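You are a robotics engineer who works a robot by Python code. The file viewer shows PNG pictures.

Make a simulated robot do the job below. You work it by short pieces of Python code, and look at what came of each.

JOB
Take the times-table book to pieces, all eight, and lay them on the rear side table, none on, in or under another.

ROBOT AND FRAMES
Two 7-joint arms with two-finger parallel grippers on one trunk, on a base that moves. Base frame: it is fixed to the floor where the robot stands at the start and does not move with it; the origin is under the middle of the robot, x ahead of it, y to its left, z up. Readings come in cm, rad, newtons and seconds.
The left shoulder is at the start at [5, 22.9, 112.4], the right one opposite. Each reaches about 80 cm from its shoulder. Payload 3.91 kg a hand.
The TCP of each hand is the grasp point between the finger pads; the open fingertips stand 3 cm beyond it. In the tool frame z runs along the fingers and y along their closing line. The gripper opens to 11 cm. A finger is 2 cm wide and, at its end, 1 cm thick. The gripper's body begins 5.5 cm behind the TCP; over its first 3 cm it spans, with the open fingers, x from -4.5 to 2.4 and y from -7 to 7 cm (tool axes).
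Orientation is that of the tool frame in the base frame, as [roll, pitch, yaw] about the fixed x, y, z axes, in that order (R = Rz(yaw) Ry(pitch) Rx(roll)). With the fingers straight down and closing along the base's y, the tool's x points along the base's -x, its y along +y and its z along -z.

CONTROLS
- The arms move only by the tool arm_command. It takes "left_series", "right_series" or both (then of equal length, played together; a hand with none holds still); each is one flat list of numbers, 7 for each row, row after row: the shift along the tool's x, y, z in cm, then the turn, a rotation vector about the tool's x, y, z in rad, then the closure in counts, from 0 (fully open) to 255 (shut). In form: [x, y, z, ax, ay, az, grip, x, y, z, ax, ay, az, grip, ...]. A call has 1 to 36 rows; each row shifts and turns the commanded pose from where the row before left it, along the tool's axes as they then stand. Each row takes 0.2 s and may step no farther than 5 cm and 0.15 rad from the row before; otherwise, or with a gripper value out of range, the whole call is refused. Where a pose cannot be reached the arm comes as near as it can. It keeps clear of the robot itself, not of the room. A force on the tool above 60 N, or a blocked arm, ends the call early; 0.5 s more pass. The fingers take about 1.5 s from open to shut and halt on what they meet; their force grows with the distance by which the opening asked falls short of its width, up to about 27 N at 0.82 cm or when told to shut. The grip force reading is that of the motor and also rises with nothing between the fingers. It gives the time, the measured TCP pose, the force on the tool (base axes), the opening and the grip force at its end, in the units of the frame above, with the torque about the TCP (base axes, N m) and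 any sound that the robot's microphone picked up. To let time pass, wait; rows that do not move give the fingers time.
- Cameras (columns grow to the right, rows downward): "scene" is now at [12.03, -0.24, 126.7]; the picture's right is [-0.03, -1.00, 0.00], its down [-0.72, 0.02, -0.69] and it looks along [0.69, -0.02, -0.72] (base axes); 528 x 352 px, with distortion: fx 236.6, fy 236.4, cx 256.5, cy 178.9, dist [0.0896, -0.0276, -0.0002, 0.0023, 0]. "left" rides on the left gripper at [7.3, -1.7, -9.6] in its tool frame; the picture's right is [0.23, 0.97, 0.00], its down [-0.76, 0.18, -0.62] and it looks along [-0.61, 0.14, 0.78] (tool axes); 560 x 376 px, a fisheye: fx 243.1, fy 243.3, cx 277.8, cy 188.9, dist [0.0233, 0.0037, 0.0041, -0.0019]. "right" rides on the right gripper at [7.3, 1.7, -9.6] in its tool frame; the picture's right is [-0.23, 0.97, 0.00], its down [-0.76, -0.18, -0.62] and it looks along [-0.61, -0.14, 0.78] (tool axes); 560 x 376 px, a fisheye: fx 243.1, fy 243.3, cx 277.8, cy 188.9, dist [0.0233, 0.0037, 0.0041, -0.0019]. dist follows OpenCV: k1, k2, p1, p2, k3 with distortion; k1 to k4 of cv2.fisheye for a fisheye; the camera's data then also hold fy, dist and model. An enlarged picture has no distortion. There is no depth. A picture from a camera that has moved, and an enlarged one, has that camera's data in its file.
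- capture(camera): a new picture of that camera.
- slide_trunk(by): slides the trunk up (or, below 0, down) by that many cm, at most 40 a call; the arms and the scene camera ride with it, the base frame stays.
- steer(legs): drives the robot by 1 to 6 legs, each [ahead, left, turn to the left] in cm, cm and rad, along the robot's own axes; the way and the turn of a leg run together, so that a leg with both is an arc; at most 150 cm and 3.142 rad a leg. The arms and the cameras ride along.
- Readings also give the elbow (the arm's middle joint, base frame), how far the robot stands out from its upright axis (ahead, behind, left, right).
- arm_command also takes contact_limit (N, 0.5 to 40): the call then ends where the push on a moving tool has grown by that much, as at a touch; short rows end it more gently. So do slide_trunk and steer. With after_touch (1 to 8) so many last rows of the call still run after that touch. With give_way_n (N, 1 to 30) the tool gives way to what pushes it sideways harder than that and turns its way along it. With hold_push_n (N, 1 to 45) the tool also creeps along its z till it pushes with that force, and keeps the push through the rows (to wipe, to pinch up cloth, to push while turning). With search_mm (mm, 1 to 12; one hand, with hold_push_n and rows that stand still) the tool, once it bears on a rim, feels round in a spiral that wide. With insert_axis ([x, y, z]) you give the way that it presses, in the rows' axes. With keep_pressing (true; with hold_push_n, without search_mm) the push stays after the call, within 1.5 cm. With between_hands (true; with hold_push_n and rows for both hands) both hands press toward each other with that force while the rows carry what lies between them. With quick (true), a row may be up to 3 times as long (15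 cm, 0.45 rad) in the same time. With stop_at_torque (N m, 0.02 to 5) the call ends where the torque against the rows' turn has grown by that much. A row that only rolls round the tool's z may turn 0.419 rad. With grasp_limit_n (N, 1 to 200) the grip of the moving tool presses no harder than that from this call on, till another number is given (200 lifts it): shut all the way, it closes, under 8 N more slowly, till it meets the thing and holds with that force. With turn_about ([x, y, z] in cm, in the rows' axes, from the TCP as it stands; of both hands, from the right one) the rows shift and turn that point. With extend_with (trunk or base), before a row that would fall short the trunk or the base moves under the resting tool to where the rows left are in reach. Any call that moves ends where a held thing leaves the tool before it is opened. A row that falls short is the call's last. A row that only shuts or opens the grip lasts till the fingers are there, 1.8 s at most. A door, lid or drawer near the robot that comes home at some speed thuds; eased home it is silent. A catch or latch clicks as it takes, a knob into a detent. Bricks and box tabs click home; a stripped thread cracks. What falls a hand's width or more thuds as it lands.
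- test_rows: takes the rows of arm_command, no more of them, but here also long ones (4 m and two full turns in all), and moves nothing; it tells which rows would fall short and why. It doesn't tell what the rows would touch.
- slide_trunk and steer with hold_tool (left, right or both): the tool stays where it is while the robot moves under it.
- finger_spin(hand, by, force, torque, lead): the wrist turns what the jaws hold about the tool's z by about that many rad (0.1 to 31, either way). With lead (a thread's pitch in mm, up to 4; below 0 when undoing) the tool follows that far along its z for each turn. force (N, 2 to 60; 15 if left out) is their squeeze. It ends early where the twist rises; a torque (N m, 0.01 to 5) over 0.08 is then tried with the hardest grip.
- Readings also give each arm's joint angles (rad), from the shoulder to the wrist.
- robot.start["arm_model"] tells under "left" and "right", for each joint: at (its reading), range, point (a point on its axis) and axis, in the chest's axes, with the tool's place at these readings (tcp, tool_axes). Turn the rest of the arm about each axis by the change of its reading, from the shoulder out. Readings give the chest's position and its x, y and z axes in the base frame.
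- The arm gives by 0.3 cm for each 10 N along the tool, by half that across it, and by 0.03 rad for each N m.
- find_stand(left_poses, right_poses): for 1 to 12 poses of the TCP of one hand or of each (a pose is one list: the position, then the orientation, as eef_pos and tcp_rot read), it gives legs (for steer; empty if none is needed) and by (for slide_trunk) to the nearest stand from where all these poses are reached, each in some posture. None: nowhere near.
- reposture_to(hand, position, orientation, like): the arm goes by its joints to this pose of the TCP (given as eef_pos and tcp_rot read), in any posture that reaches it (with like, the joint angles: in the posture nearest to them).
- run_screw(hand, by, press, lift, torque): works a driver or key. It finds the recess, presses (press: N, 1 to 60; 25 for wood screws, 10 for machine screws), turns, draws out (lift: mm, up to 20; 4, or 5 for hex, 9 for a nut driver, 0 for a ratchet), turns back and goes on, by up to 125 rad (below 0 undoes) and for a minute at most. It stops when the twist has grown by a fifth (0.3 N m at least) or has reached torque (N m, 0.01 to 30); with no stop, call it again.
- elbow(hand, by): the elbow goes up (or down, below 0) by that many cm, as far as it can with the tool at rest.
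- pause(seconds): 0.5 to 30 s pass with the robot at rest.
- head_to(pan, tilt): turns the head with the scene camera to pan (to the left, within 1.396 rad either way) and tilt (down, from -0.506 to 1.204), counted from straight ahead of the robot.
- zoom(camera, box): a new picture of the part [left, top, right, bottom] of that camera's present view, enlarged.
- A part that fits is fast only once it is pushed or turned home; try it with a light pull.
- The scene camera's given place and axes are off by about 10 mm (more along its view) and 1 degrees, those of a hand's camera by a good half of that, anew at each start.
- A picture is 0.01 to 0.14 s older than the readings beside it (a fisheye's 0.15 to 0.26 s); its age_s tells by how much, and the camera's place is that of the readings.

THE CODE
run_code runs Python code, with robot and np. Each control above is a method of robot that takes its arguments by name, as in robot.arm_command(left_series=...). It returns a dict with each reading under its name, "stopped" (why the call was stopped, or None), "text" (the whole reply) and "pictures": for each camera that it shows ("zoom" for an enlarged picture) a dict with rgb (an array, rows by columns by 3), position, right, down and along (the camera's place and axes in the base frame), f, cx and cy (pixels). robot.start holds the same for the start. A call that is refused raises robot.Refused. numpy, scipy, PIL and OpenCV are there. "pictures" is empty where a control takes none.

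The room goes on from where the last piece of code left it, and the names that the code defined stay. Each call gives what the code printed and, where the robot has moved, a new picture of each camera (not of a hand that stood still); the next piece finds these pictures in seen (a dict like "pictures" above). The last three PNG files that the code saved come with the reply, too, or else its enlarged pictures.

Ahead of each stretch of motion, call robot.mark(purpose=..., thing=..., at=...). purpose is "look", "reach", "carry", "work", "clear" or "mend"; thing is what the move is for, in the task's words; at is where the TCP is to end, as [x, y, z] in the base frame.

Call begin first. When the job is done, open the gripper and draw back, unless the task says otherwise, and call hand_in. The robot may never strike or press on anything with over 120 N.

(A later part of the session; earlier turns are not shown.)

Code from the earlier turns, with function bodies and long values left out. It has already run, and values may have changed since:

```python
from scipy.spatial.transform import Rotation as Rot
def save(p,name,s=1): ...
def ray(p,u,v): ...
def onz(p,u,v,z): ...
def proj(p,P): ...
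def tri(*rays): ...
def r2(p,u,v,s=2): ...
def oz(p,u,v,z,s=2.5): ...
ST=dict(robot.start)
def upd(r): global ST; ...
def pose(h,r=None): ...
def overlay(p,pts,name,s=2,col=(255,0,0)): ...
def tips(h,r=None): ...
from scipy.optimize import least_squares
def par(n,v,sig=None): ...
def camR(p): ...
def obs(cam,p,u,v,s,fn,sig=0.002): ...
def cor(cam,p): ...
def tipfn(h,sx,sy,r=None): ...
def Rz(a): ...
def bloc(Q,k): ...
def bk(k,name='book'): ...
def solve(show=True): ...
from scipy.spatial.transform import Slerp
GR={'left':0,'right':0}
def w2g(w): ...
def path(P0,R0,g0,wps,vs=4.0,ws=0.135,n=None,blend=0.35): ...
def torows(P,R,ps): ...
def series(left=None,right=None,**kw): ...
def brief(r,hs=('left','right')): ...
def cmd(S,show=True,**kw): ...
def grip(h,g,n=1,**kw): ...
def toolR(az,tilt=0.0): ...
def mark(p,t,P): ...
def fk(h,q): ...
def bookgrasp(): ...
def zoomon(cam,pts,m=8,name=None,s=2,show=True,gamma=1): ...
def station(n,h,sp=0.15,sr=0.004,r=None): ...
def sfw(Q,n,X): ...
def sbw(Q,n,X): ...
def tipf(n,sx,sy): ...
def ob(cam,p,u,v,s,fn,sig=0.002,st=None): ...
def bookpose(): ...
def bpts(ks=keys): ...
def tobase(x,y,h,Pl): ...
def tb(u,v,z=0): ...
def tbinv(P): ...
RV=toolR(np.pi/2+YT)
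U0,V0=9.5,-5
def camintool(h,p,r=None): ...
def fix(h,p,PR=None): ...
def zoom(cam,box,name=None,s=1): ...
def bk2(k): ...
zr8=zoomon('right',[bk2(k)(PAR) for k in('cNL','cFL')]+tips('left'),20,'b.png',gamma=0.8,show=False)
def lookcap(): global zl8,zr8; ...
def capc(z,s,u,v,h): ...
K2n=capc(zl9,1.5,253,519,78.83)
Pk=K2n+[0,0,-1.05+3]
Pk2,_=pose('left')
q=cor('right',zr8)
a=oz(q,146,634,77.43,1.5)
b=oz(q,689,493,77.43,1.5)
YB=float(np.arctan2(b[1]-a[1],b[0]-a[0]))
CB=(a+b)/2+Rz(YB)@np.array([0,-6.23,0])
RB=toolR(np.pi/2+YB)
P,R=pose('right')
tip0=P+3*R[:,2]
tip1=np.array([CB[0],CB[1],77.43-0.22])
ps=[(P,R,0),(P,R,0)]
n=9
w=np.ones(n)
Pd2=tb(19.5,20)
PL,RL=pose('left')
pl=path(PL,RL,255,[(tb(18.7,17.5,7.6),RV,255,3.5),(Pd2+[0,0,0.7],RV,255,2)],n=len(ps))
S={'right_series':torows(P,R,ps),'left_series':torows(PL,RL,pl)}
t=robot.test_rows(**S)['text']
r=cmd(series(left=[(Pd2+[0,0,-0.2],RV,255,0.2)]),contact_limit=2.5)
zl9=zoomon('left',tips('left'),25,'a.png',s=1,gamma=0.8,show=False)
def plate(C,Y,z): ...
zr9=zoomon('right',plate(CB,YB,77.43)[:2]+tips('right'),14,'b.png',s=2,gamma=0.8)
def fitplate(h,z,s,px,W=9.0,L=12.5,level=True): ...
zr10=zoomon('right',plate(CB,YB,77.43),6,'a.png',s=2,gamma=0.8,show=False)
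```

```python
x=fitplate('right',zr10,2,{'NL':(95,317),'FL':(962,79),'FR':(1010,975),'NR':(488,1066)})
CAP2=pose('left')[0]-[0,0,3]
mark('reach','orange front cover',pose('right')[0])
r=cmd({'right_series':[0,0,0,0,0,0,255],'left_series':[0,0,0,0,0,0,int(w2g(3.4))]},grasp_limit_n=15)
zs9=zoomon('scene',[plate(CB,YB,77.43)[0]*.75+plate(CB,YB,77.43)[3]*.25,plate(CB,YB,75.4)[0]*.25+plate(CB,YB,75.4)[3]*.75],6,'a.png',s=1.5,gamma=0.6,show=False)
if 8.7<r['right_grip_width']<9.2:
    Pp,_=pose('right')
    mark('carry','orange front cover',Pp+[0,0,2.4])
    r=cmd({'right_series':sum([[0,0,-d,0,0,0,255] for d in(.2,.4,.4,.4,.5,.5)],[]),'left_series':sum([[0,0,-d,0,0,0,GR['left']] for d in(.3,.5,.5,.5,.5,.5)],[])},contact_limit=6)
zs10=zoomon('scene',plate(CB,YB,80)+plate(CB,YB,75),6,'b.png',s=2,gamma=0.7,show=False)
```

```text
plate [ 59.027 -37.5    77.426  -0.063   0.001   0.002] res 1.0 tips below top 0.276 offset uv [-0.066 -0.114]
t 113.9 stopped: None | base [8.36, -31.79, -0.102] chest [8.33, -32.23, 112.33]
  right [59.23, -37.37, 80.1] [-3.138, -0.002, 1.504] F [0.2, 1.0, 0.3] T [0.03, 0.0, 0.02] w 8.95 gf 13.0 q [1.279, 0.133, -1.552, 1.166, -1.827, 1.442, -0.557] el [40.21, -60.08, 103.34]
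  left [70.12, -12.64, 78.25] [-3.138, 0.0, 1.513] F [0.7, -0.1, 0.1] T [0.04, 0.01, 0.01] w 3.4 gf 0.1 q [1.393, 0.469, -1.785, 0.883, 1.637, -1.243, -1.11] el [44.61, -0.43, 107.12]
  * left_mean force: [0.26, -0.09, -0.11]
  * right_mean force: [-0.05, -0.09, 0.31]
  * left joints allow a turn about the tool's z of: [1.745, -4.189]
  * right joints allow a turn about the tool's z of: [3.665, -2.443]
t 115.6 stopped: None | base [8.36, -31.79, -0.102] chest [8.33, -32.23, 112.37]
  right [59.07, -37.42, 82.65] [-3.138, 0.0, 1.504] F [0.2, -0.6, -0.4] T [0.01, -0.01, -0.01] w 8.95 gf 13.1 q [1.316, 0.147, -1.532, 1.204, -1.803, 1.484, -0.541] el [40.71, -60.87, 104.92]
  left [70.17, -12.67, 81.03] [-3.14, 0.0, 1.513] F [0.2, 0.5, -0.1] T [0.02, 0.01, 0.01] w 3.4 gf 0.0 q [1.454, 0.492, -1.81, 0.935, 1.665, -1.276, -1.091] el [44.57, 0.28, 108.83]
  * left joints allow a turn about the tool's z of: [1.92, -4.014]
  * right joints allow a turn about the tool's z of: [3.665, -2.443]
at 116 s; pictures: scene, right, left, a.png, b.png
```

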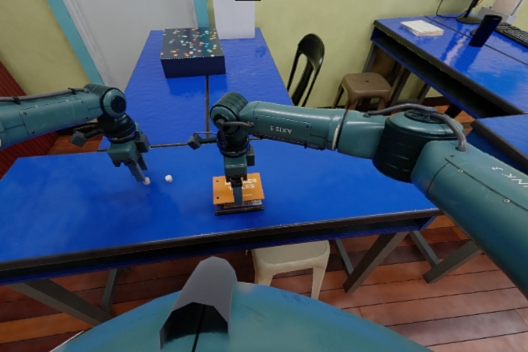

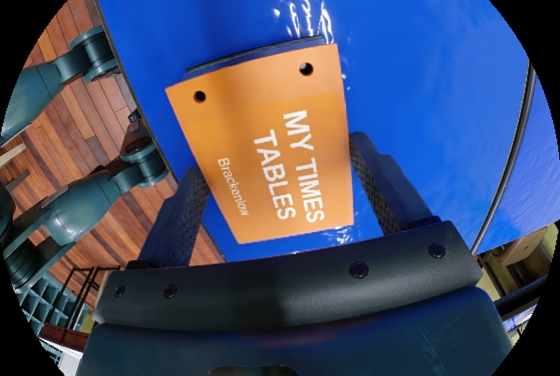

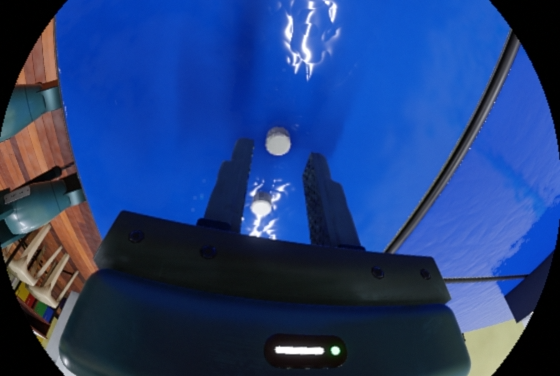

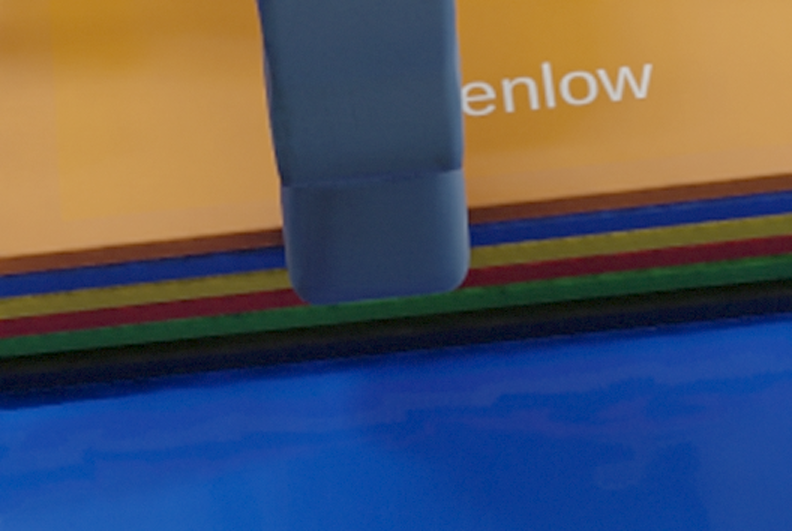

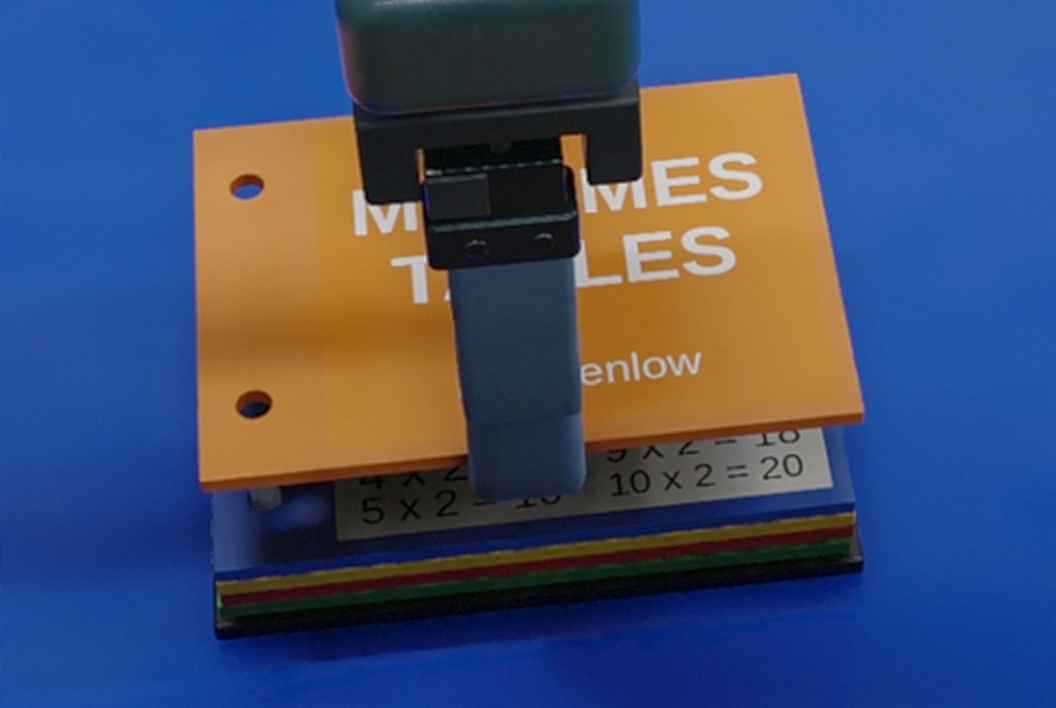

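```python
CB=np.array([59.05,-37.48,77.43]); YB=-0.063; RB=toolR(np.pi/2+YB); GO=int(w2g(10.4))
def stackP(z): return np.array([CB[0],CB[1],z])
Pd=tb(U0,-37); Pd[2]=Pp[2]-2.0
PR,_=pose('right'); PL,_=pose('left')
S=series(right=[(PR+[-0.2,-4,0.8],RV,255,3),(Pd+[0.1,2,4.5],RV,255,3.5),(Pd+[0,0,0.6],RV,255,1.8)],
         left=[(PL+[-1.5,-2,2.8],RV,w2g(6),2),(stackP(83.5)+[0.2,1.5,0],RB,GO,3.2),(stackP(80.4),RB,GO,1.6)])
t=robot.test_rows(**S)['text']; print(t,len(S['left_series'])//7); assert 'every row' in t
mark('carry','orange front cover',Pd)
r=cmd(S)
def lookplate(h,z,name='a.png'):
    global zp
    zp=zoomon(h,plate(CB,YB,z),6,name,s=2,gamma=0.7,show=False)
    print('NL FL FR NR',[np.round((proj(cor(h,zp),X)+.5)*2-.5) for X in plate(CB,YB,z)])
lookplate('left',77.03)
```

```text
every row is in reach 13
t 118.8 stopped: None | base [8.36, -31.79, -0.102] chest [8.33, -32.23, 112.37]
  left [59.22, -37.73, 80.5] [-3.139, -0.003, 1.506] F [-0.5, 0.4, -0.4] T [0.0, 0.02, 0.03] w 10.34 gf 0.1 q [1.445, 0.089, -1.822, 1.145, 1.566, -1.283, -0.466] el [46.22, -12.11, 108.01]
  right [57.17, -69.3, 78.58] [3.137, 0.003, 1.52] F [-0.4, 1.0, -1.7] T [0.03, -0.01, 0.0] w 8.95 gf 13.1 q [1.227, 0.841, -1.508, 1.34, -1.756, 1.328, -1.105] el [29.8, -79.04, 105.03]
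  * left joints allow a turn about the tool's z of: [2.443, -3.491]
  * right joints allow a turn about the tool's z of: [4.189, -1.92]
NL FL FR NR [array([165.,  94.]), array([988., 320.]), array([ 632., 1077.]), array([117., 993.])]
at 119 s; pictures: scene, right, left, a.png
```

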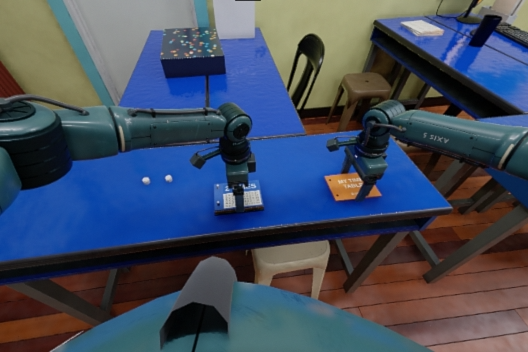

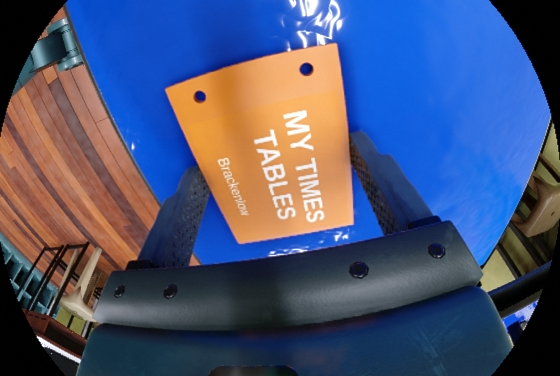

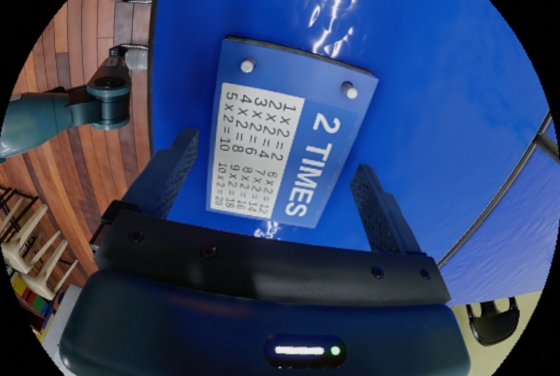

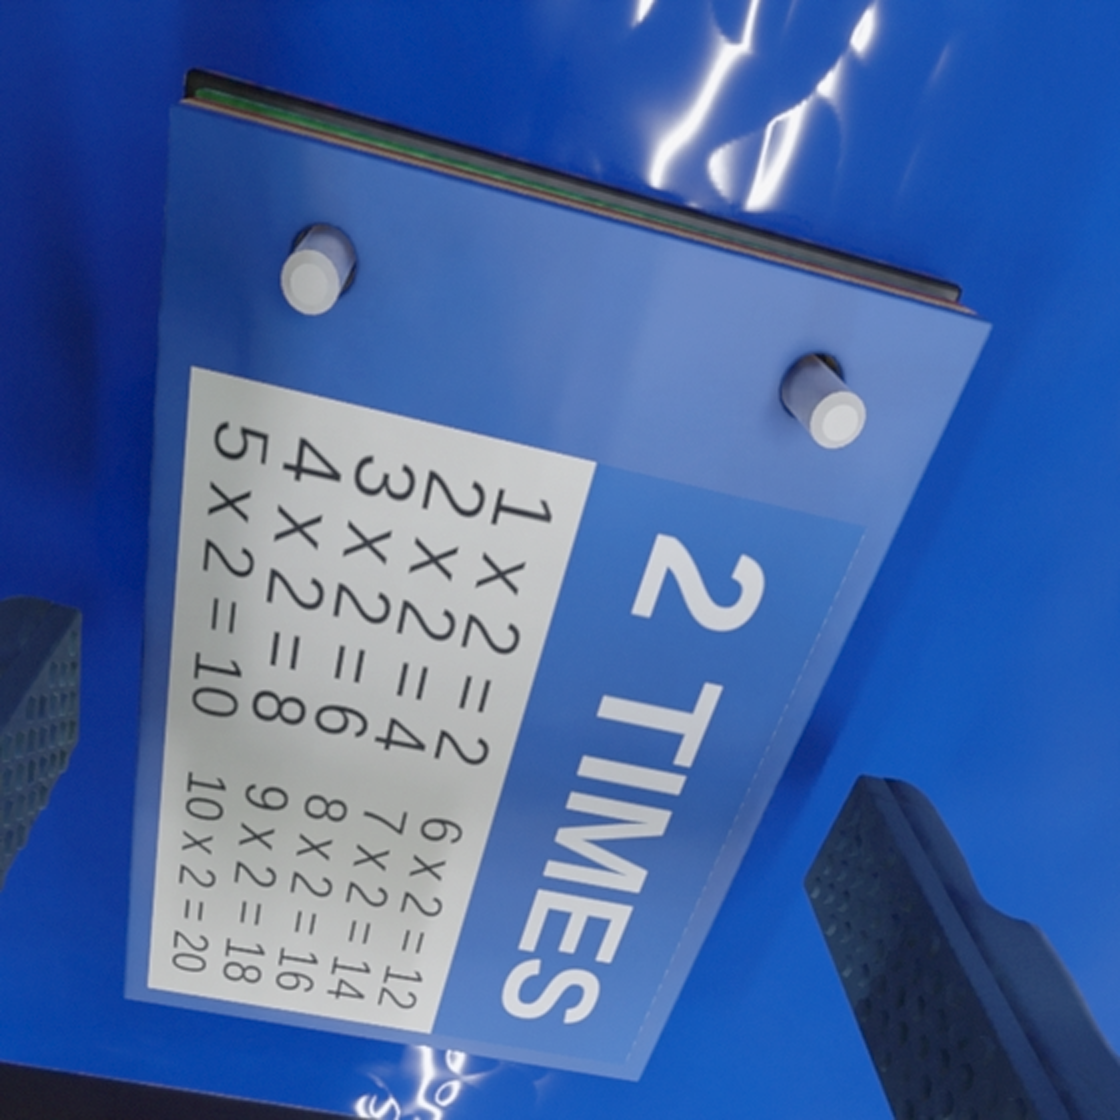

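```python
x=fitplate('left',zp,2,{'NL':(171,107),'FL':(992,324),'FR':(638,1081),'NR':(124,999)})
assert abs(x[2]-77.03)<0.12
tgt=np.array([x[0],x[1],(x[2]+77.03)/2-0.27+3])
mark('carry','orange front cover',Pd)
r=cmd(series(right=[(Pd+[0,0,-0.12],RV,255,0.2)],left=[(tgt,RB,GO,0.3)]),contact_limit=3)
print(tgt)
lookplate('left',77.03)
```

```text
plate [ 59.15  -37.571  77.01   -0.057  -0.001   0.   ] res 0.9 tips below top -0.49 offset uv [-0.08   0.154]
t 120.1 stopped: None | base [8.36, -31.79, -0.102] chest [8.33, -32.23, 112.29]
  left [59.12, -37.37, 79.69] [-3.141, -0.003, 1.506] F [-0.4, -0.5, -0.7] T [0.0, -0.02, -0.05] w 10.34 gf 0.1 q [1.449, 0.091, -1.852, 1.147, 1.581, -1.257, -0.466] el [46.26, -11.72, 108.34]
  right [57.11, -69.19, 78.08] [3.137, 0.001, 1.52] F [0.4, 0.5, -0.2] T [-0.01, 0.0, 0.0] w 8.95 gf 13.4 q [1.22, 0.836, -1.51, 1.33, -1.758, 1.318, -1.108] el [29.63, -78.91, 104.82]
  * left joints allow a turn about the tool's z of: [2.443, -3.491]
  * right joints allow a turn about the tool's z of: [4.189, -1.92]
[ 59.15  -37.571  79.75 ]
NL FL FR NR [array([152.,  98.]), array([1009.,  327.]), array([ 635., 1084.]), array([ 105., 1001.])]
at 120 s; pictures: scene, right, left, a.png
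```

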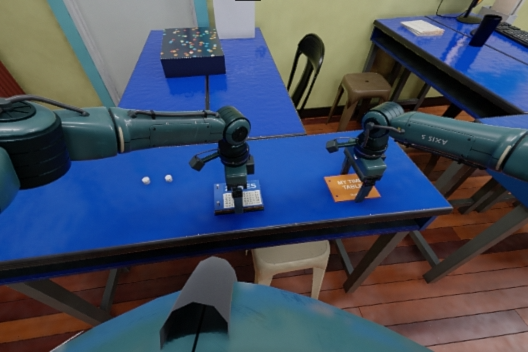

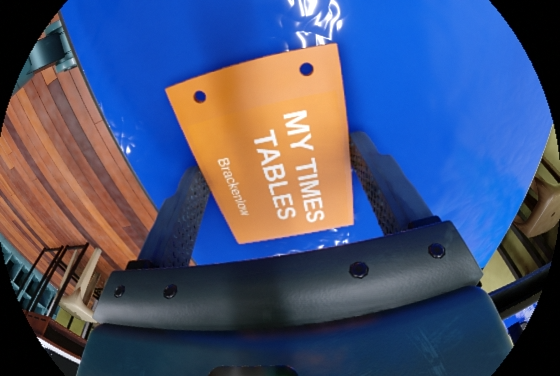

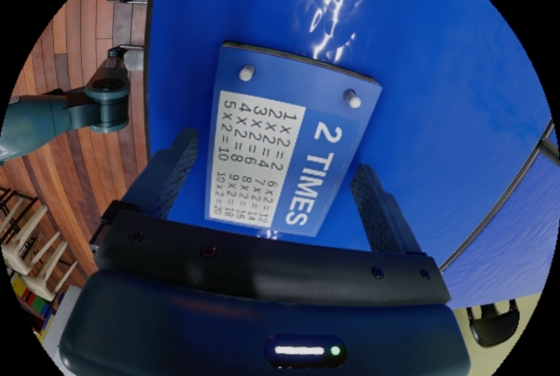

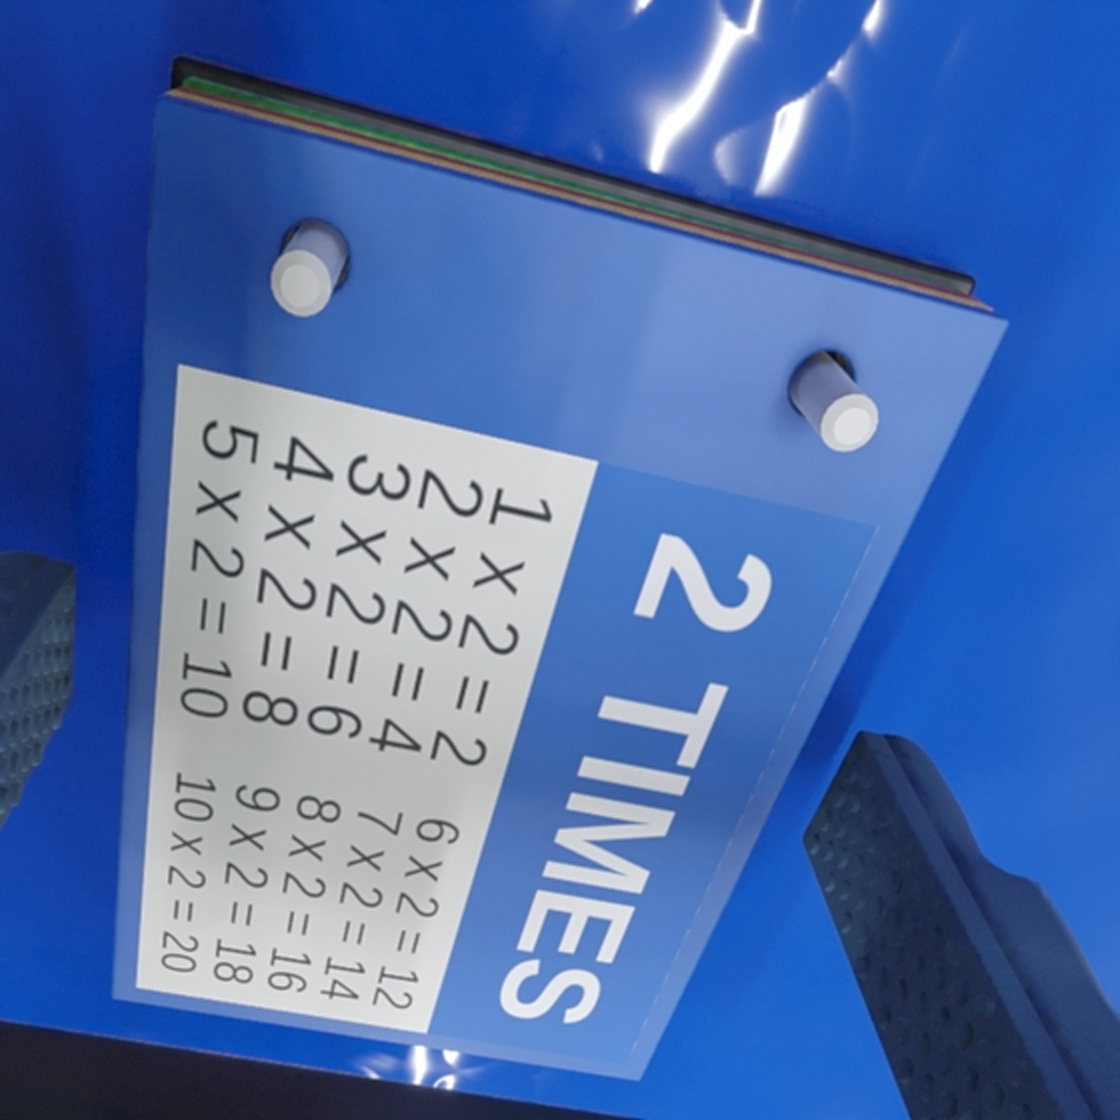

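```python
x=fitplate('left',zp,2,{'NL':(156,101),'FL':(1010,321),'FR':(640,1080),'NR':(111,999)})
assert 0.18<x[2]-(pose('left')[0][2]-3)<0.36
def swap(hg,ho,thing,lift):
    global Pp,zs10
    mark('reach',thing,pose(hg)[0])
    r=cmd({hg+'_series':[0,0,0,0,0,0,255],ho+'_series':[0,0,0,0,0,0,GO]},grasp_limit_n=15)
    assert 8.7<r[hg+'_grip_width']<9.2 and r[ho+'_grip_width']>10
    Pp,_=pose(hg); ds=[.2]+[.45]*int(np.ceil((lift-.2)/.45))
    mark('carry',thing,Pp+[0,0,sum(ds)])
    r=cmd({hg+'_series':sum([[0,0,-d,0,0,0,255] for d in ds],[]),ho+'_series':sum([[0,0,-d,0,0,0,GO] for d in ds],[])},contact_limit=6)
    zs10=zoomon('scene',plate(CB,YB,80)+plate(CB,YB,75),6,'b.png',s=2,gamma=0.7,show=False)
swap('left','right','blue leaf',2.6)
```

```text
plate [ 59.111 -37.495  76.91   -0.057  -0.      0.   ] res 1.3 tips below top 0.22 offset uv [-0.001 -0.125]
t 121.3 stopped: None | base [8.36, -31.79, -0.102] chest [8.33, -32.23, 112.29]
  left [59.11, -37.39, 79.69] [-3.141, -0.001, 1.513] F [0.0, -0.4, 0.1] T [-0.04, -0.01, -0.02] w 8.91 gf 13.3 q [1.449, 0.091, -1.852, 1.147, 1.58, -1.257, -0.459] el [46.26, -11.72, 108.34]
  right [57.14, -69.19, 78.09] [-3.139, -0.002, 1.522] F [0.6, -1.2, 0.4] T [0.0, 0.0, 0.0] w 10.42 gf 0.0 q [1.222, 0.829, -1.508, 1.319, -1.751, 1.326, -1.115] el [29.94, -78.91, 104.47]
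  * left_mean force: [-0.16, -0.01, -0.01]
  * right_mean force: [-0.06, -0.26, -0.15]
  * left joints allow a turn about the tool's z of: [2.443, -3.491]
  * right joints allow a turn about the tool's z of: [4.189, -1.92]
t 123.2 stopped: None | base [8.36, -31.79, -0.102] chest [8.33, -32.23, 112.29]
  left [59.0, -37.54, 82.7] [-3.141, -0.001, 1.513] F [-0.3, 0.6, -0.5] T [0.0, 0.01, 0.02] w 8.91 gf 13.2 q [1.494, 0.112, -1.819, 1.194, 1.597, -1.306, -0.442] el [46.32, -11.34, 109.57]
  right [57.21, -69.35, 81.03] [-3.139, -0.002, 1.522] F [-1.3, 0.0, -0.5] T [-0.01, 0.0, 0.0] w 10.42 gf 0.1 q [1.265, 0.852, -1.491, 1.36, -1.735, 1.384, -1.105] el [29.74, -79.55, 105.89]
  * left joints allow a turn about the tool's z of: [2.443, -3.491]
  * right joints allow a turn about the tool's z of: [4.014, -1.92]
at 123 s; pictures: scene, right, left, b.png
```

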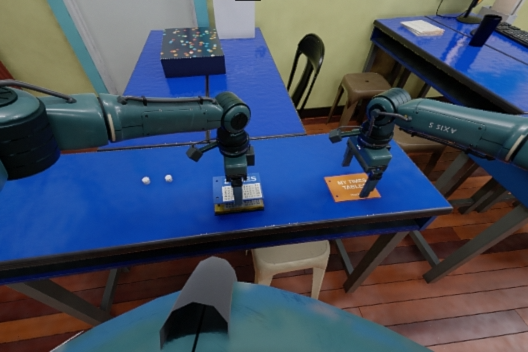

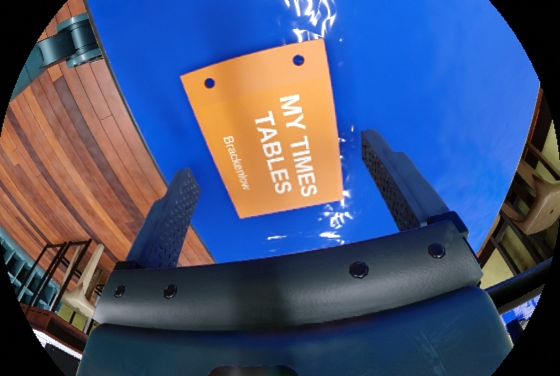

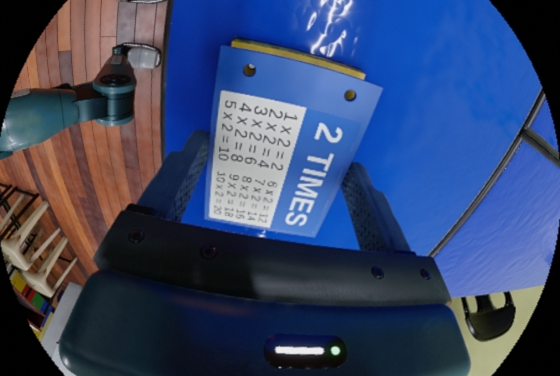

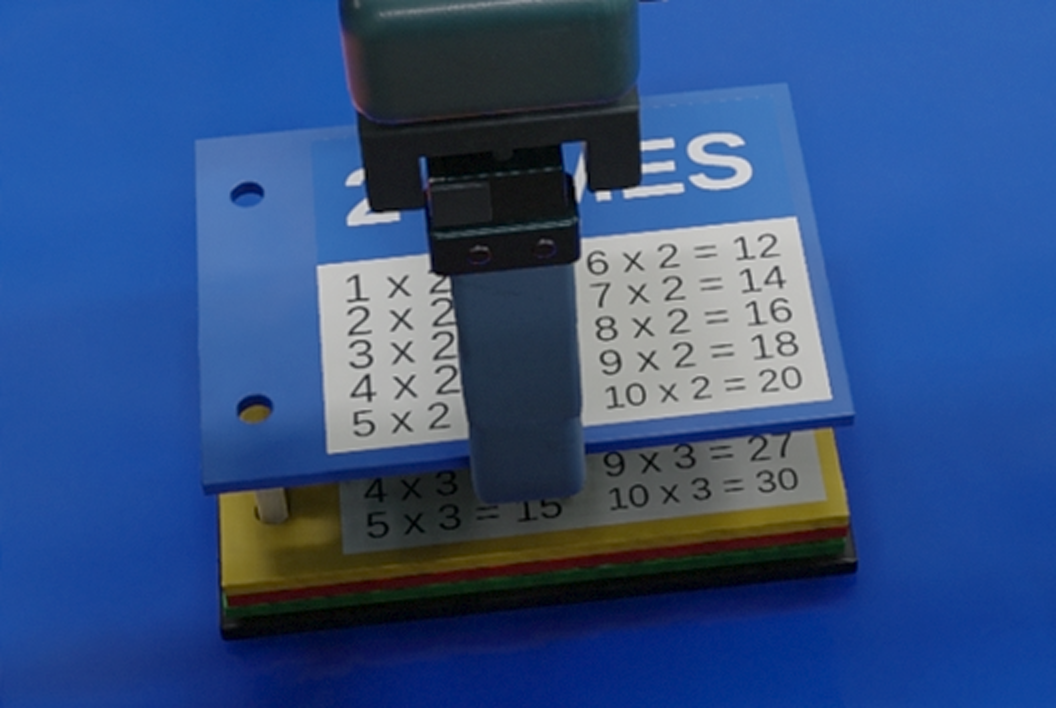

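```python
def carry(hc,ho,v,drop,ztop,thing):
    global Pd
    Pd=tb(U0,v); Pd[2]=Pp[2]-drop; sg=1 if hc=='left' else -1
    Pc,_=pose(hc); W={hc:[(Pc+[0.2*sg,4*sg,0.7],RV,255,3),(Pd+[-0.1*sg,-2*sg,4.0],RV,255,3.8),(Pd+[0,0,0.6],RV,255,1.8)]}
    if ho:
        Po,_=pose(ho); W[ho]=[(Po+[0.3*sg,5*sg,2.2],RV,GO,3),(stackP(83.2)+[-0.1*sg,-1.5*sg,0],RB,GO,3.5),(stackP(ztop+3+0.4),RB,GO,1.6)]
    S=series(**W); t=robot.test_rows(**S)['text']; print(t); assert 'every row' in t
    mark('carry',thing,Pd); r=cmd(S)
    if ho: lookplate(ho,ztop)
carry('left','right',42,1.6,76.62,'blue leaf')
```

```text
every row is in reach
t 126.9 stopped: None | base [8.36, -31.79, -0.102] chest [8.13, -32.17, 112.61]
  left [61.72, 9.58, 78.54] [3.139, 0.001, 1.512] F [1.2, 0.7, 0.2] T [-0.02, 0.0, 0.05] w 8.91 gf 12.4 q [1.424, 1.061, -1.862, 1.222, 1.651, -1.152, -1.377] el [34.47, 14.47, 109.74]
  right [59.3, -37.49, 79.94] [3.139, -0.001, 1.5] F [-0.6, -0.1, 0.0] T [0.02, 0.0, 0.03] w 10.42 gf 0.0 q [1.276, 0.133, -1.557, 1.159, -1.833, 1.431, -0.557] el [40.33, -60.43, 103.58]
  * left joints allow a turn about the tool's z of: [1.571, -4.363]
  * right joints allow a turn about the tool's z of: [3.665, -2.443]
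NL FL FR NR [array([107., 320.]), array([945.,  83.]), array([1011.,  975.]), array([ 497., 1065.])]
at 127 s; pictures: scene, right, left, a.png
```

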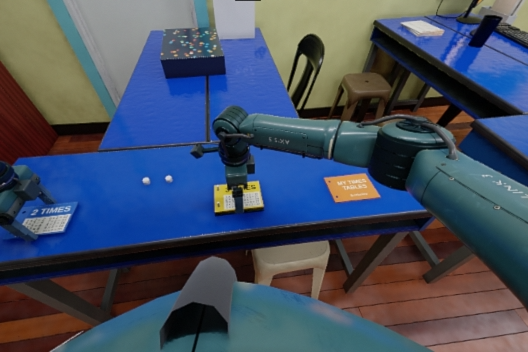

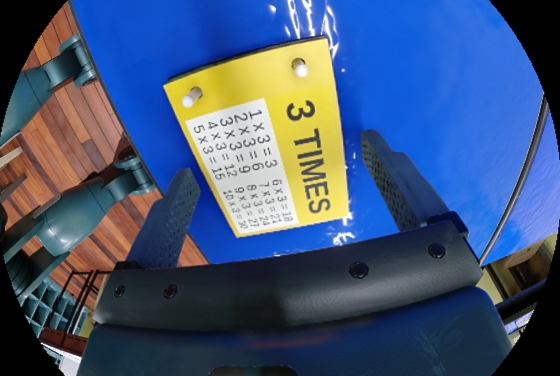

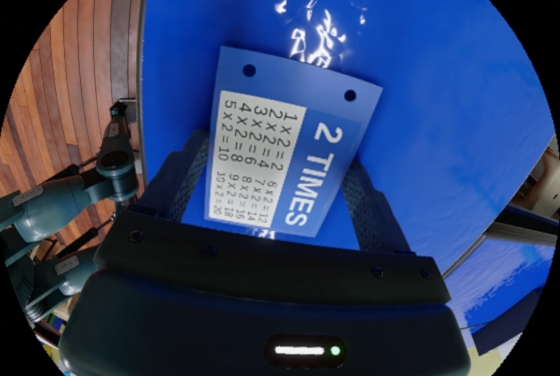

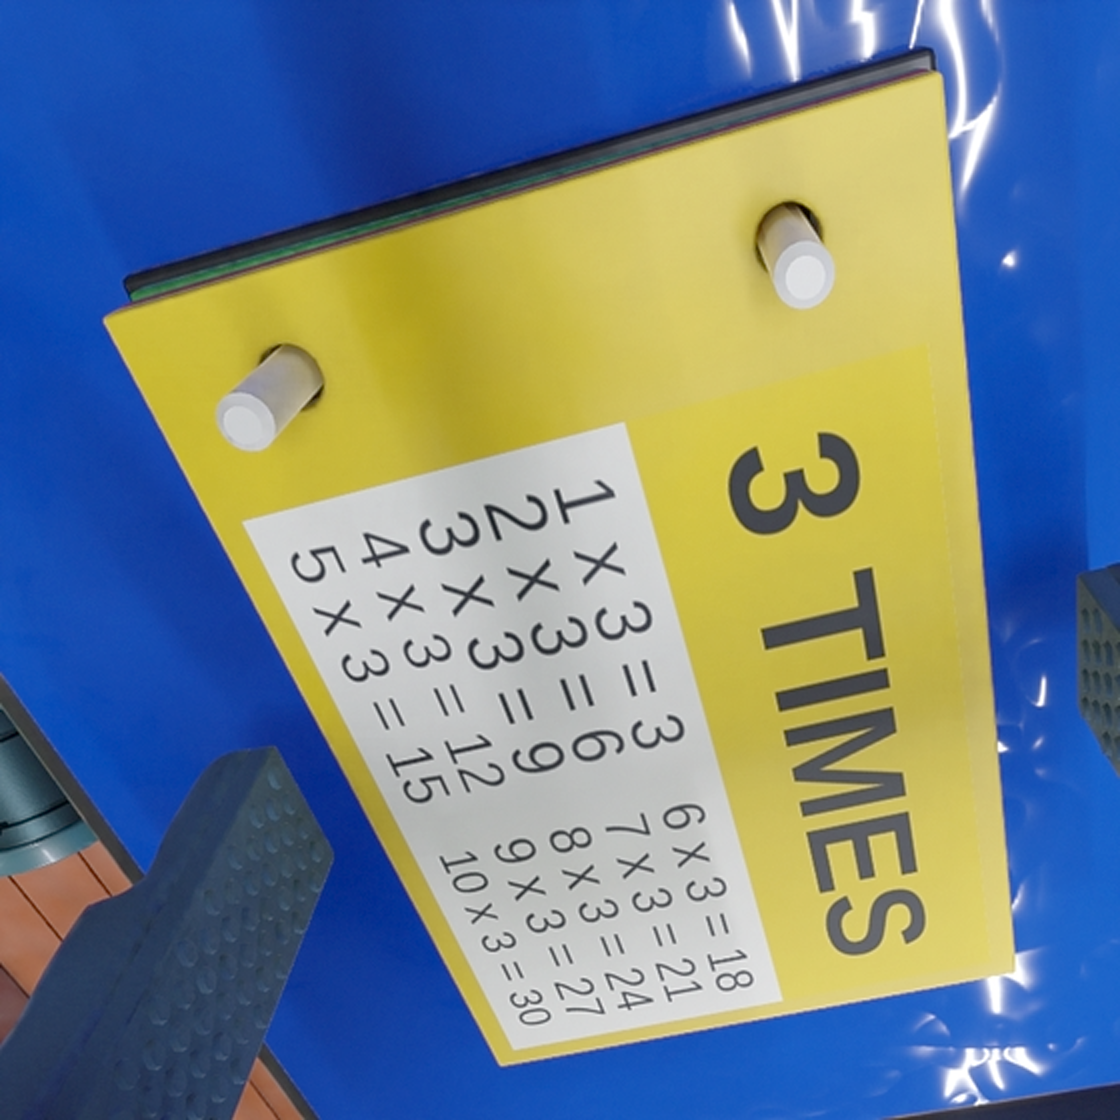

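```python
def settle(hc,ho,x,thing,ztop):
    W={hc:[(Pd+[0,0,-0.15],RV,255,0.2)]}
    if ho:
        assert abs(x[2]-ztop)<0.2
        W[ho]=[(np.array([x[0],x[1],x[2]-0.29+3]),toolR(np.pi/2+x[3]),GO,0.3)]
    mark('carry',thing,Pd); r=cmd(series(**W),contact_limit=3)
    if ho: lookplate(ho,ztop)
x=fitplate('right',zp,2,{'NL':(105,320),'FL':(943,73),'FR':(1015,973),'NR':(501,1065)})
settle('left','right',x,'blue leaf',76.62)
```

```text
plate [ 59.078 -37.459  76.603  -0.055  -0.001  -0.001] res 1.1 tips below top -0.337 offset uv [-0.224  0.017]
t 128.6 stopped: stopped in row 5 (left hand): the force on the tool changed by as much as was asked; the commanded pose now lies on the row's line, as far along as the tool got | base [8.36, -31.79, -0.102] chest [8.12, -32.16, 112.6]
  left [61.35, 9.69, 78.12] [3.141, 0.001, 1.512] F [-0.2, 0.7, 0.6] T [0.03, 0.0, 0.0] w 8.91 gf 13.5 q [1.414, 1.065, -1.862, 1.225, 1.648, -1.141, -1.375] el [34.7, 15.01, 109.63]
  right [58.88, -37.45, 79.39] [3.137, 0.0, 1.511] F [0.6, 0.1, 0.3] T [0.03, -0.03, 0.01] w 10.42 gf 0.1 q [1.267, 0.136, -1.562, 1.169, -1.84, 1.422, -0.557] el [40.04, -60.54, 103.54]
  * left joints allow a turn about the tool's z of: [1.571, -4.363]
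  * right joints allow a turn about the tool's z of: [3.665, -2.443]
  * stopped in row 5 (left hand): the force on the tool changed by as much as was asked; the commanded pose now lies on the row's line, as far along as the tool got
NL FL FR NR [array([101., 308.]), array([975.,  74.]), array([1006.,  980.]), array([ 483., 1067.])]
at 129 s; pictures: scene, right, left, a.png
```

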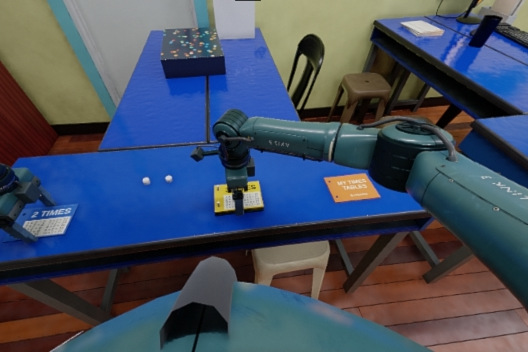

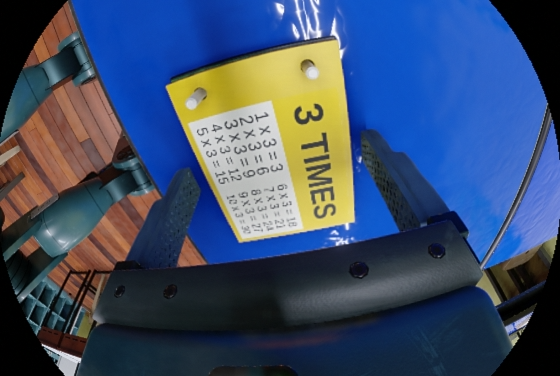

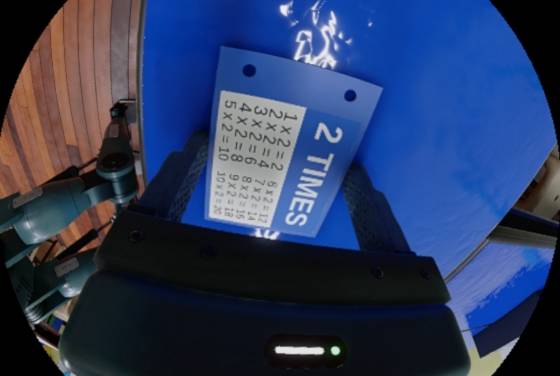

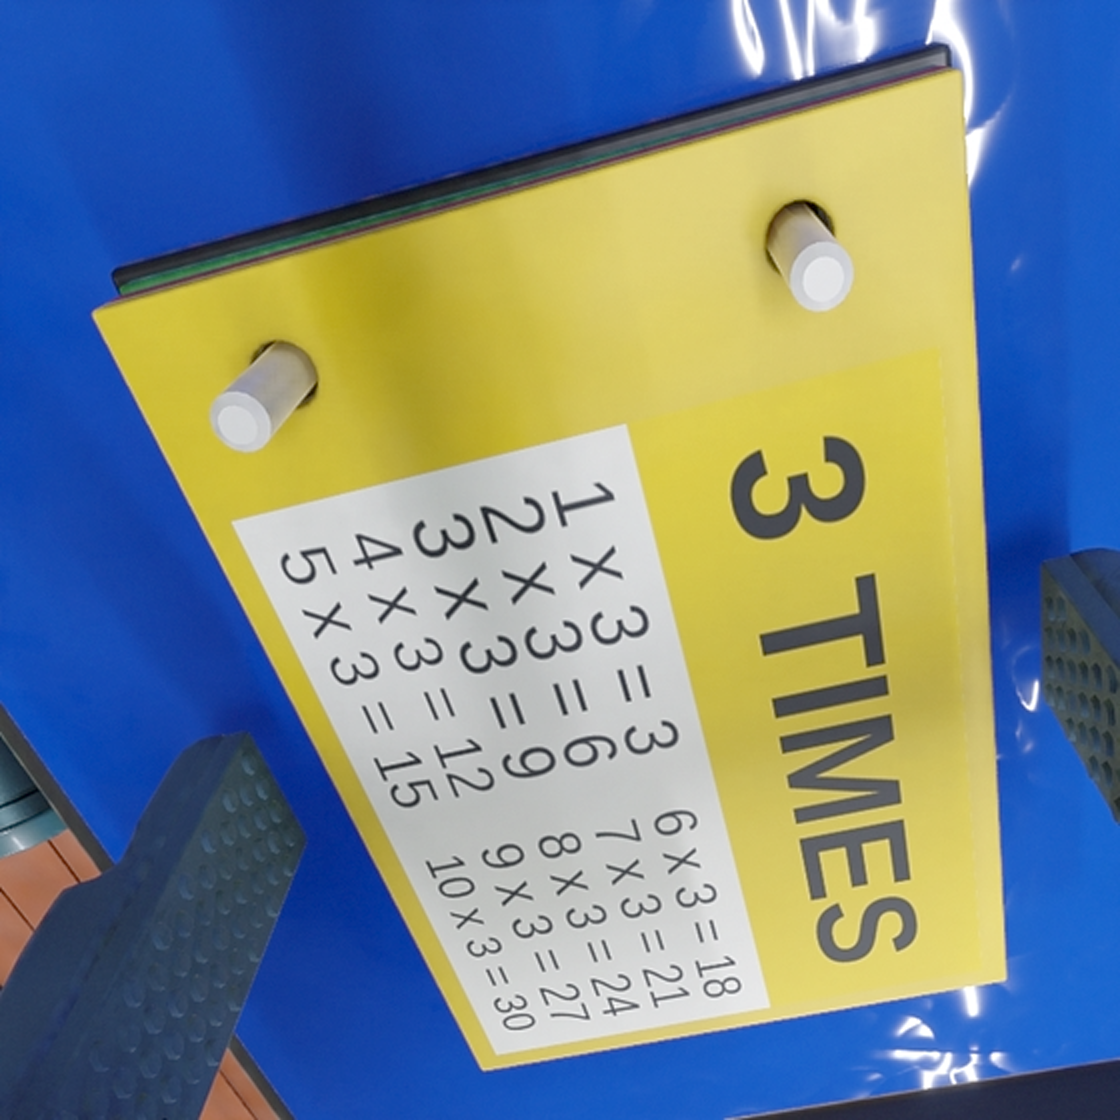

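```python
x=fitplate('right',zp,2,{'NL':(92,314),'FL':(961,71),'FR':(1006,980),'NR':(482,1070)})
def trim(h,x,thing):
    P,R=pose(h); d=x[2]-(P[2]-3)
    if not 0.19<d<0.35:
        T=np.array([P[0]+(x[0]-P[0])*.5,P[1],P[2]+d-0.27]); mark('reach',thing,T)
        cmd(series(**{h:[(T,R,GO)]})); lookplate(h,x[2]); return False
    return True
if trim('right',x,'yellow leaf'): swap('right','left','yellow leaf',3.3)
```

```text
plate [ 58.978 -37.49   76.601  -0.054  -0.002  -0.   ] res 0.9 tips below top 0.211 offset uv [ 0.1   -0.034]
t 129.7 stopped: None | base [8.36, -31.79, -0.102] chest [8.12, -32.16, 112.61]
  right [58.89, -37.47, 79.39] [3.137, 0.0, 1.517] F [0.2, 0.3, -0.1] T [-0.01, 0.01, 0.01] w 8.92 gf 13.0 q [1.267, 0.136, -1.564, 1.169, -1.84, 1.422, -0.564] el [40.04, -60.54, 103.54]
  left [61.35, 9.69, 78.12] [3.141, 0.001, 1.512] F [-0.4, -0.6, -0.2] T [0.02, 0.01, -0.02] w 10.43 gf 0.0 q [1.414, 1.065, -1.862, 1.225, 1.648, -1.141, -1.375] el [34.7, 15.01, 109.63]
  * left_mean force: [0.14, 0.16, -0.03]
  * right_mean force: [-0.08, 0.05, -0.23]
  * left joints allow a turn about the tool's z of: [1.571, -4.363]
  * right joints allow a turn about the tool's z of: [3.665, -2.443]
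t 131.7 stopped: None | base [8.36, -31.79, -0.102] chest [8.12, -32.16, 112.61]
  right [59.04, -37.48, 82.52] [3.137, 0.0, 1.517] F [0.4, 0.1, -1.0] T [-0.01, 0.01, 0.0] w 8.89 gf 16.1 q [1.318, 0.152, -1.538, 1.218, -1.806, 1.478, -0.545] el [40.74, -60.99, 105.01]
  left [61.41, 9.8, 81.31] [3.141, 0.001, 1.512] F [-0.6, -0.4, 0.2] T [0.01, -0.02, 0.01] w 10.43 gf 0.2 q [1.473, 1.103, -1.836, 1.279, 1.632, -1.222, -1.358] el [33.88, 15.35, 110.69]
  * left joints allow a turn about the tool's z of: [1.571, -4.363]
  * right joints allow a turn about the tool's z of: [3.665, -2.443]
at 132 s; pictures: scene, right, left, b.png
```

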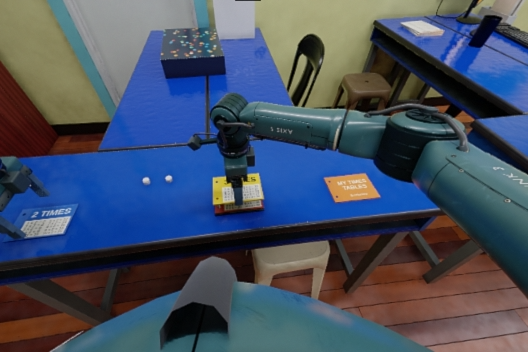

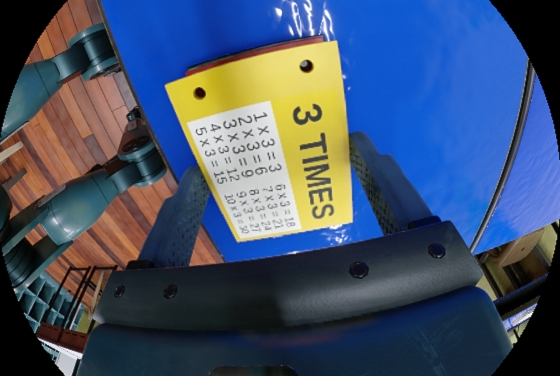

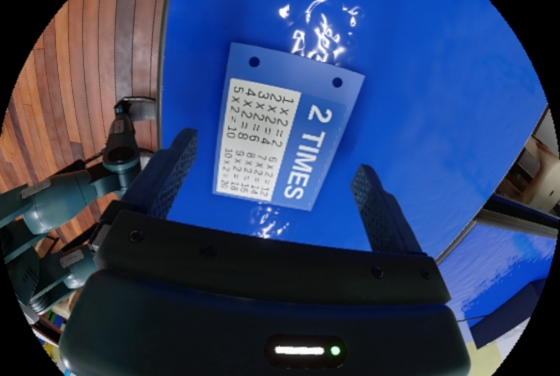

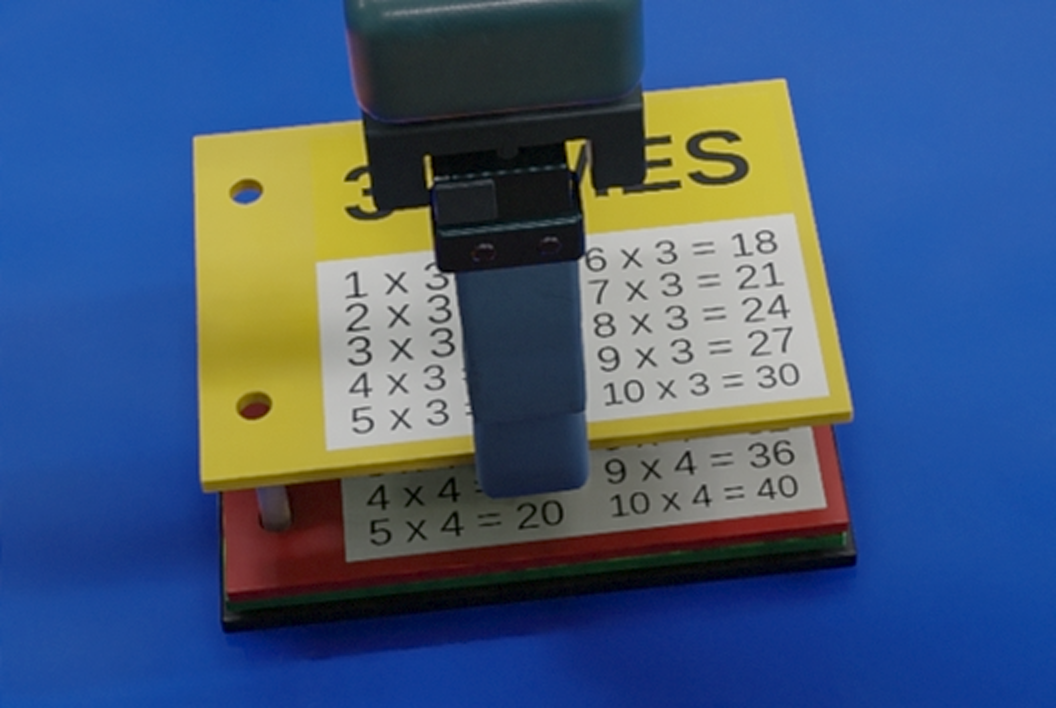

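```python
carry('right',None,-21,1.2,None,'yellow leaf')
settle('right',None,None,'yellow leaf',None)
zs10=zoomon('scene',plate(CB,YB,77)+plate(tb(U0,-37),YB,75),6,'b.png',s=2,gamma=0.7,show=False)
```

```text
every row is in reach
t 134.3 stopped: None | base [8.36, -31.79, -0.102] chest [8.12, -32.16, 112.61]
  right [57.93, -53.31, 79.19] [-3.137, 0.0, 1.517] F [-0.5, -0.3, -0.5] T [-0.01, -0.01, 0.0] w 8.89 gf 16.1 q [1.255, 0.548, -1.546, 1.398, -1.812, 1.391, -0.747] el [35.64, -72.34, 104.23]
  * right joints allow a turn about the tool's z of: [3.84, -2.269]
t 135.9 stopped: None | base [8.36, -31.79, -0.102] chest [8.1, -32.16, 112.61]
  right [58.04, -53.2, 78.12] [-3.139, 0.001, 1.516] F [-0.4, -0.5, 1.3] T [0.01, -0.1, 0.0] w 8.89 gf 15.6 q [1.239, 0.538, -1.552, 1.375, -1.822, 1.372, -0.756] el [35.46, -71.84, 103.62]
  * right joints allow a turn about the tool's z of: [3.84, -2.269]
at 136 s; pictures: scene, right, b.png
```

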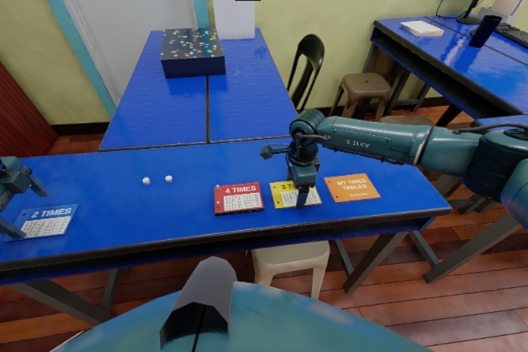

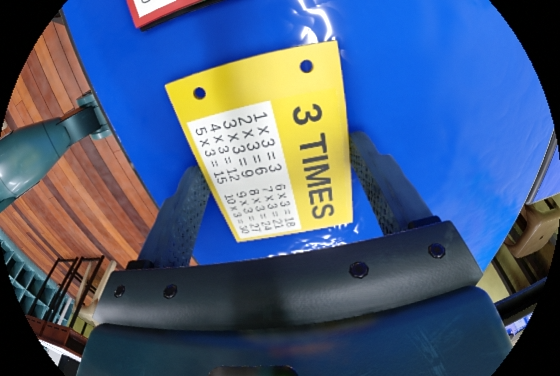

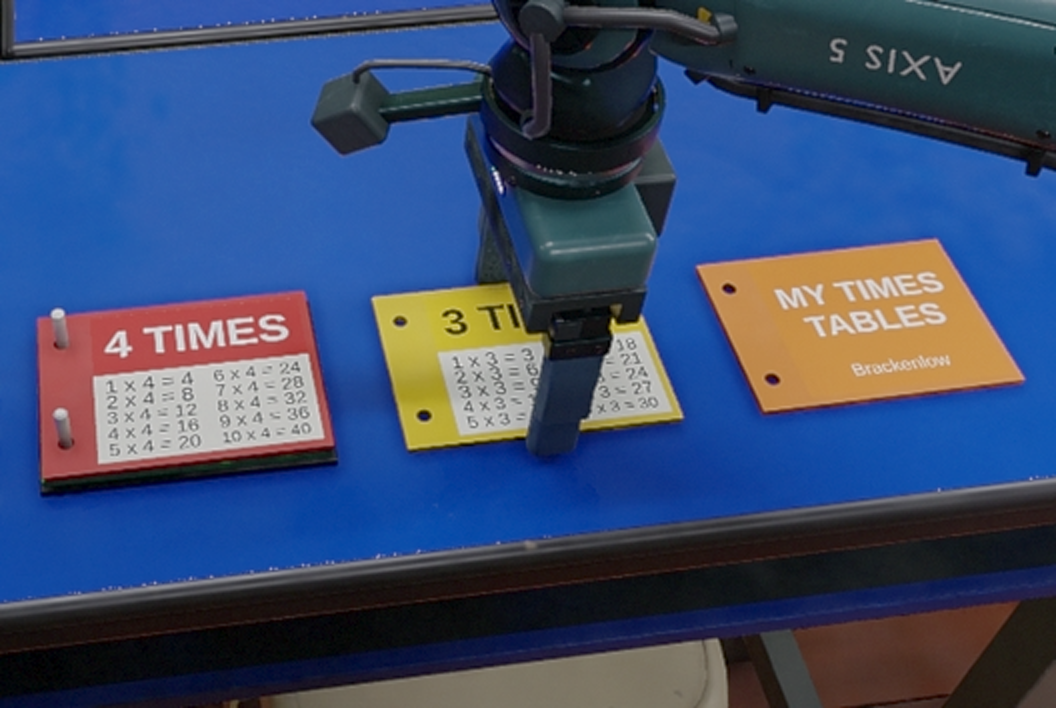

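```python
PR,_=pose('right'); PL,_=pose('left'); Prest=np.array([48,-65,93.])
mark('clear','yellow leaf',Prest)
r=grip('right',0)
CB=np.array([59.06,-37.5,77.43]); YB=-0.056; RB=toolR(np.pi/2+YB)
S=series(right=[(PR+[0,0,4],RV,0,1.5),(Prest,RV,0,3)],left=[(PL+[-0.3,-5,2.2],RV,GO,3),(stackP(83.2)+[0.1,1.5,0],RB,GO,3.8),(stackP(76.2+3.4),RB,GO,1.6)])
t=robot.test_rows(**S)['text']; print(t); assert 'every row' in t
mark('reach','red leaf',stackP(79.6)); r=cmd(S); lookplate('left',76.2)
```

```text
t 136.7 stopped: None | base [8.36, -31.79, -0.102] chest [8.12, -32.16, 112.61]
  right [58.14, -53.21, 78.09] [-3.139, 0.001, 1.516] F [0.0, -1.2, 1.3] T [0.01, -0.03, 0.0] w 11.0 gf 0.1 q [1.237, 0.539, -1.553, 1.379, -1.826, 1.368, -0.754] el [35.56, -72.16, 103.76]
  * left_mean force: [-0.22, 0.18, -0.16]
  * right_mean force: [-0.1, -0.22, 0.61]
  * right joints allow a turn about the tool's z of: [3.84, -2.269]
every row is in reach
t 140.5 stopped: None | base [8.36, -31.79, -0.102] chest [8.27, -32.05, 112.35]
  left [59.32, -37.66, 79.54] [3.141, 0.001, 1.523] F [-0.7, -0.1, -0.5] T [-0.01, 0.01, -0.02] w 10.43 gf 0.0 q [1.417, 0.087, -1.808, 1.129, 1.538, -1.281, -0.457] el [45.84, -11.96, 107.3]
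  right [47.89, -65.05, 92.93] [-3.139, 0.001, 1.518] F [-0.3, -0.5, 1.1] T [-0.02, 0.03, 0.01] w 11.0 gf 0.0 q [1.428, 1.091, -1.412, 1.922, -1.621, 1.623, -0.791] el [24.44, -83.2, 110.46]
  * left joints allow a turn about the tool's z of: [2.443, -3.491]
  * right joints allow a turn about the tool's z of: [3.665, -2.094]
NL FL FR NR [array([173., 104.]), array([1000.,  339.]), array([ 637., 1090.]), array([ 120., 1003.])]
at 141 s; pictures: scene, right, left, a.png
```

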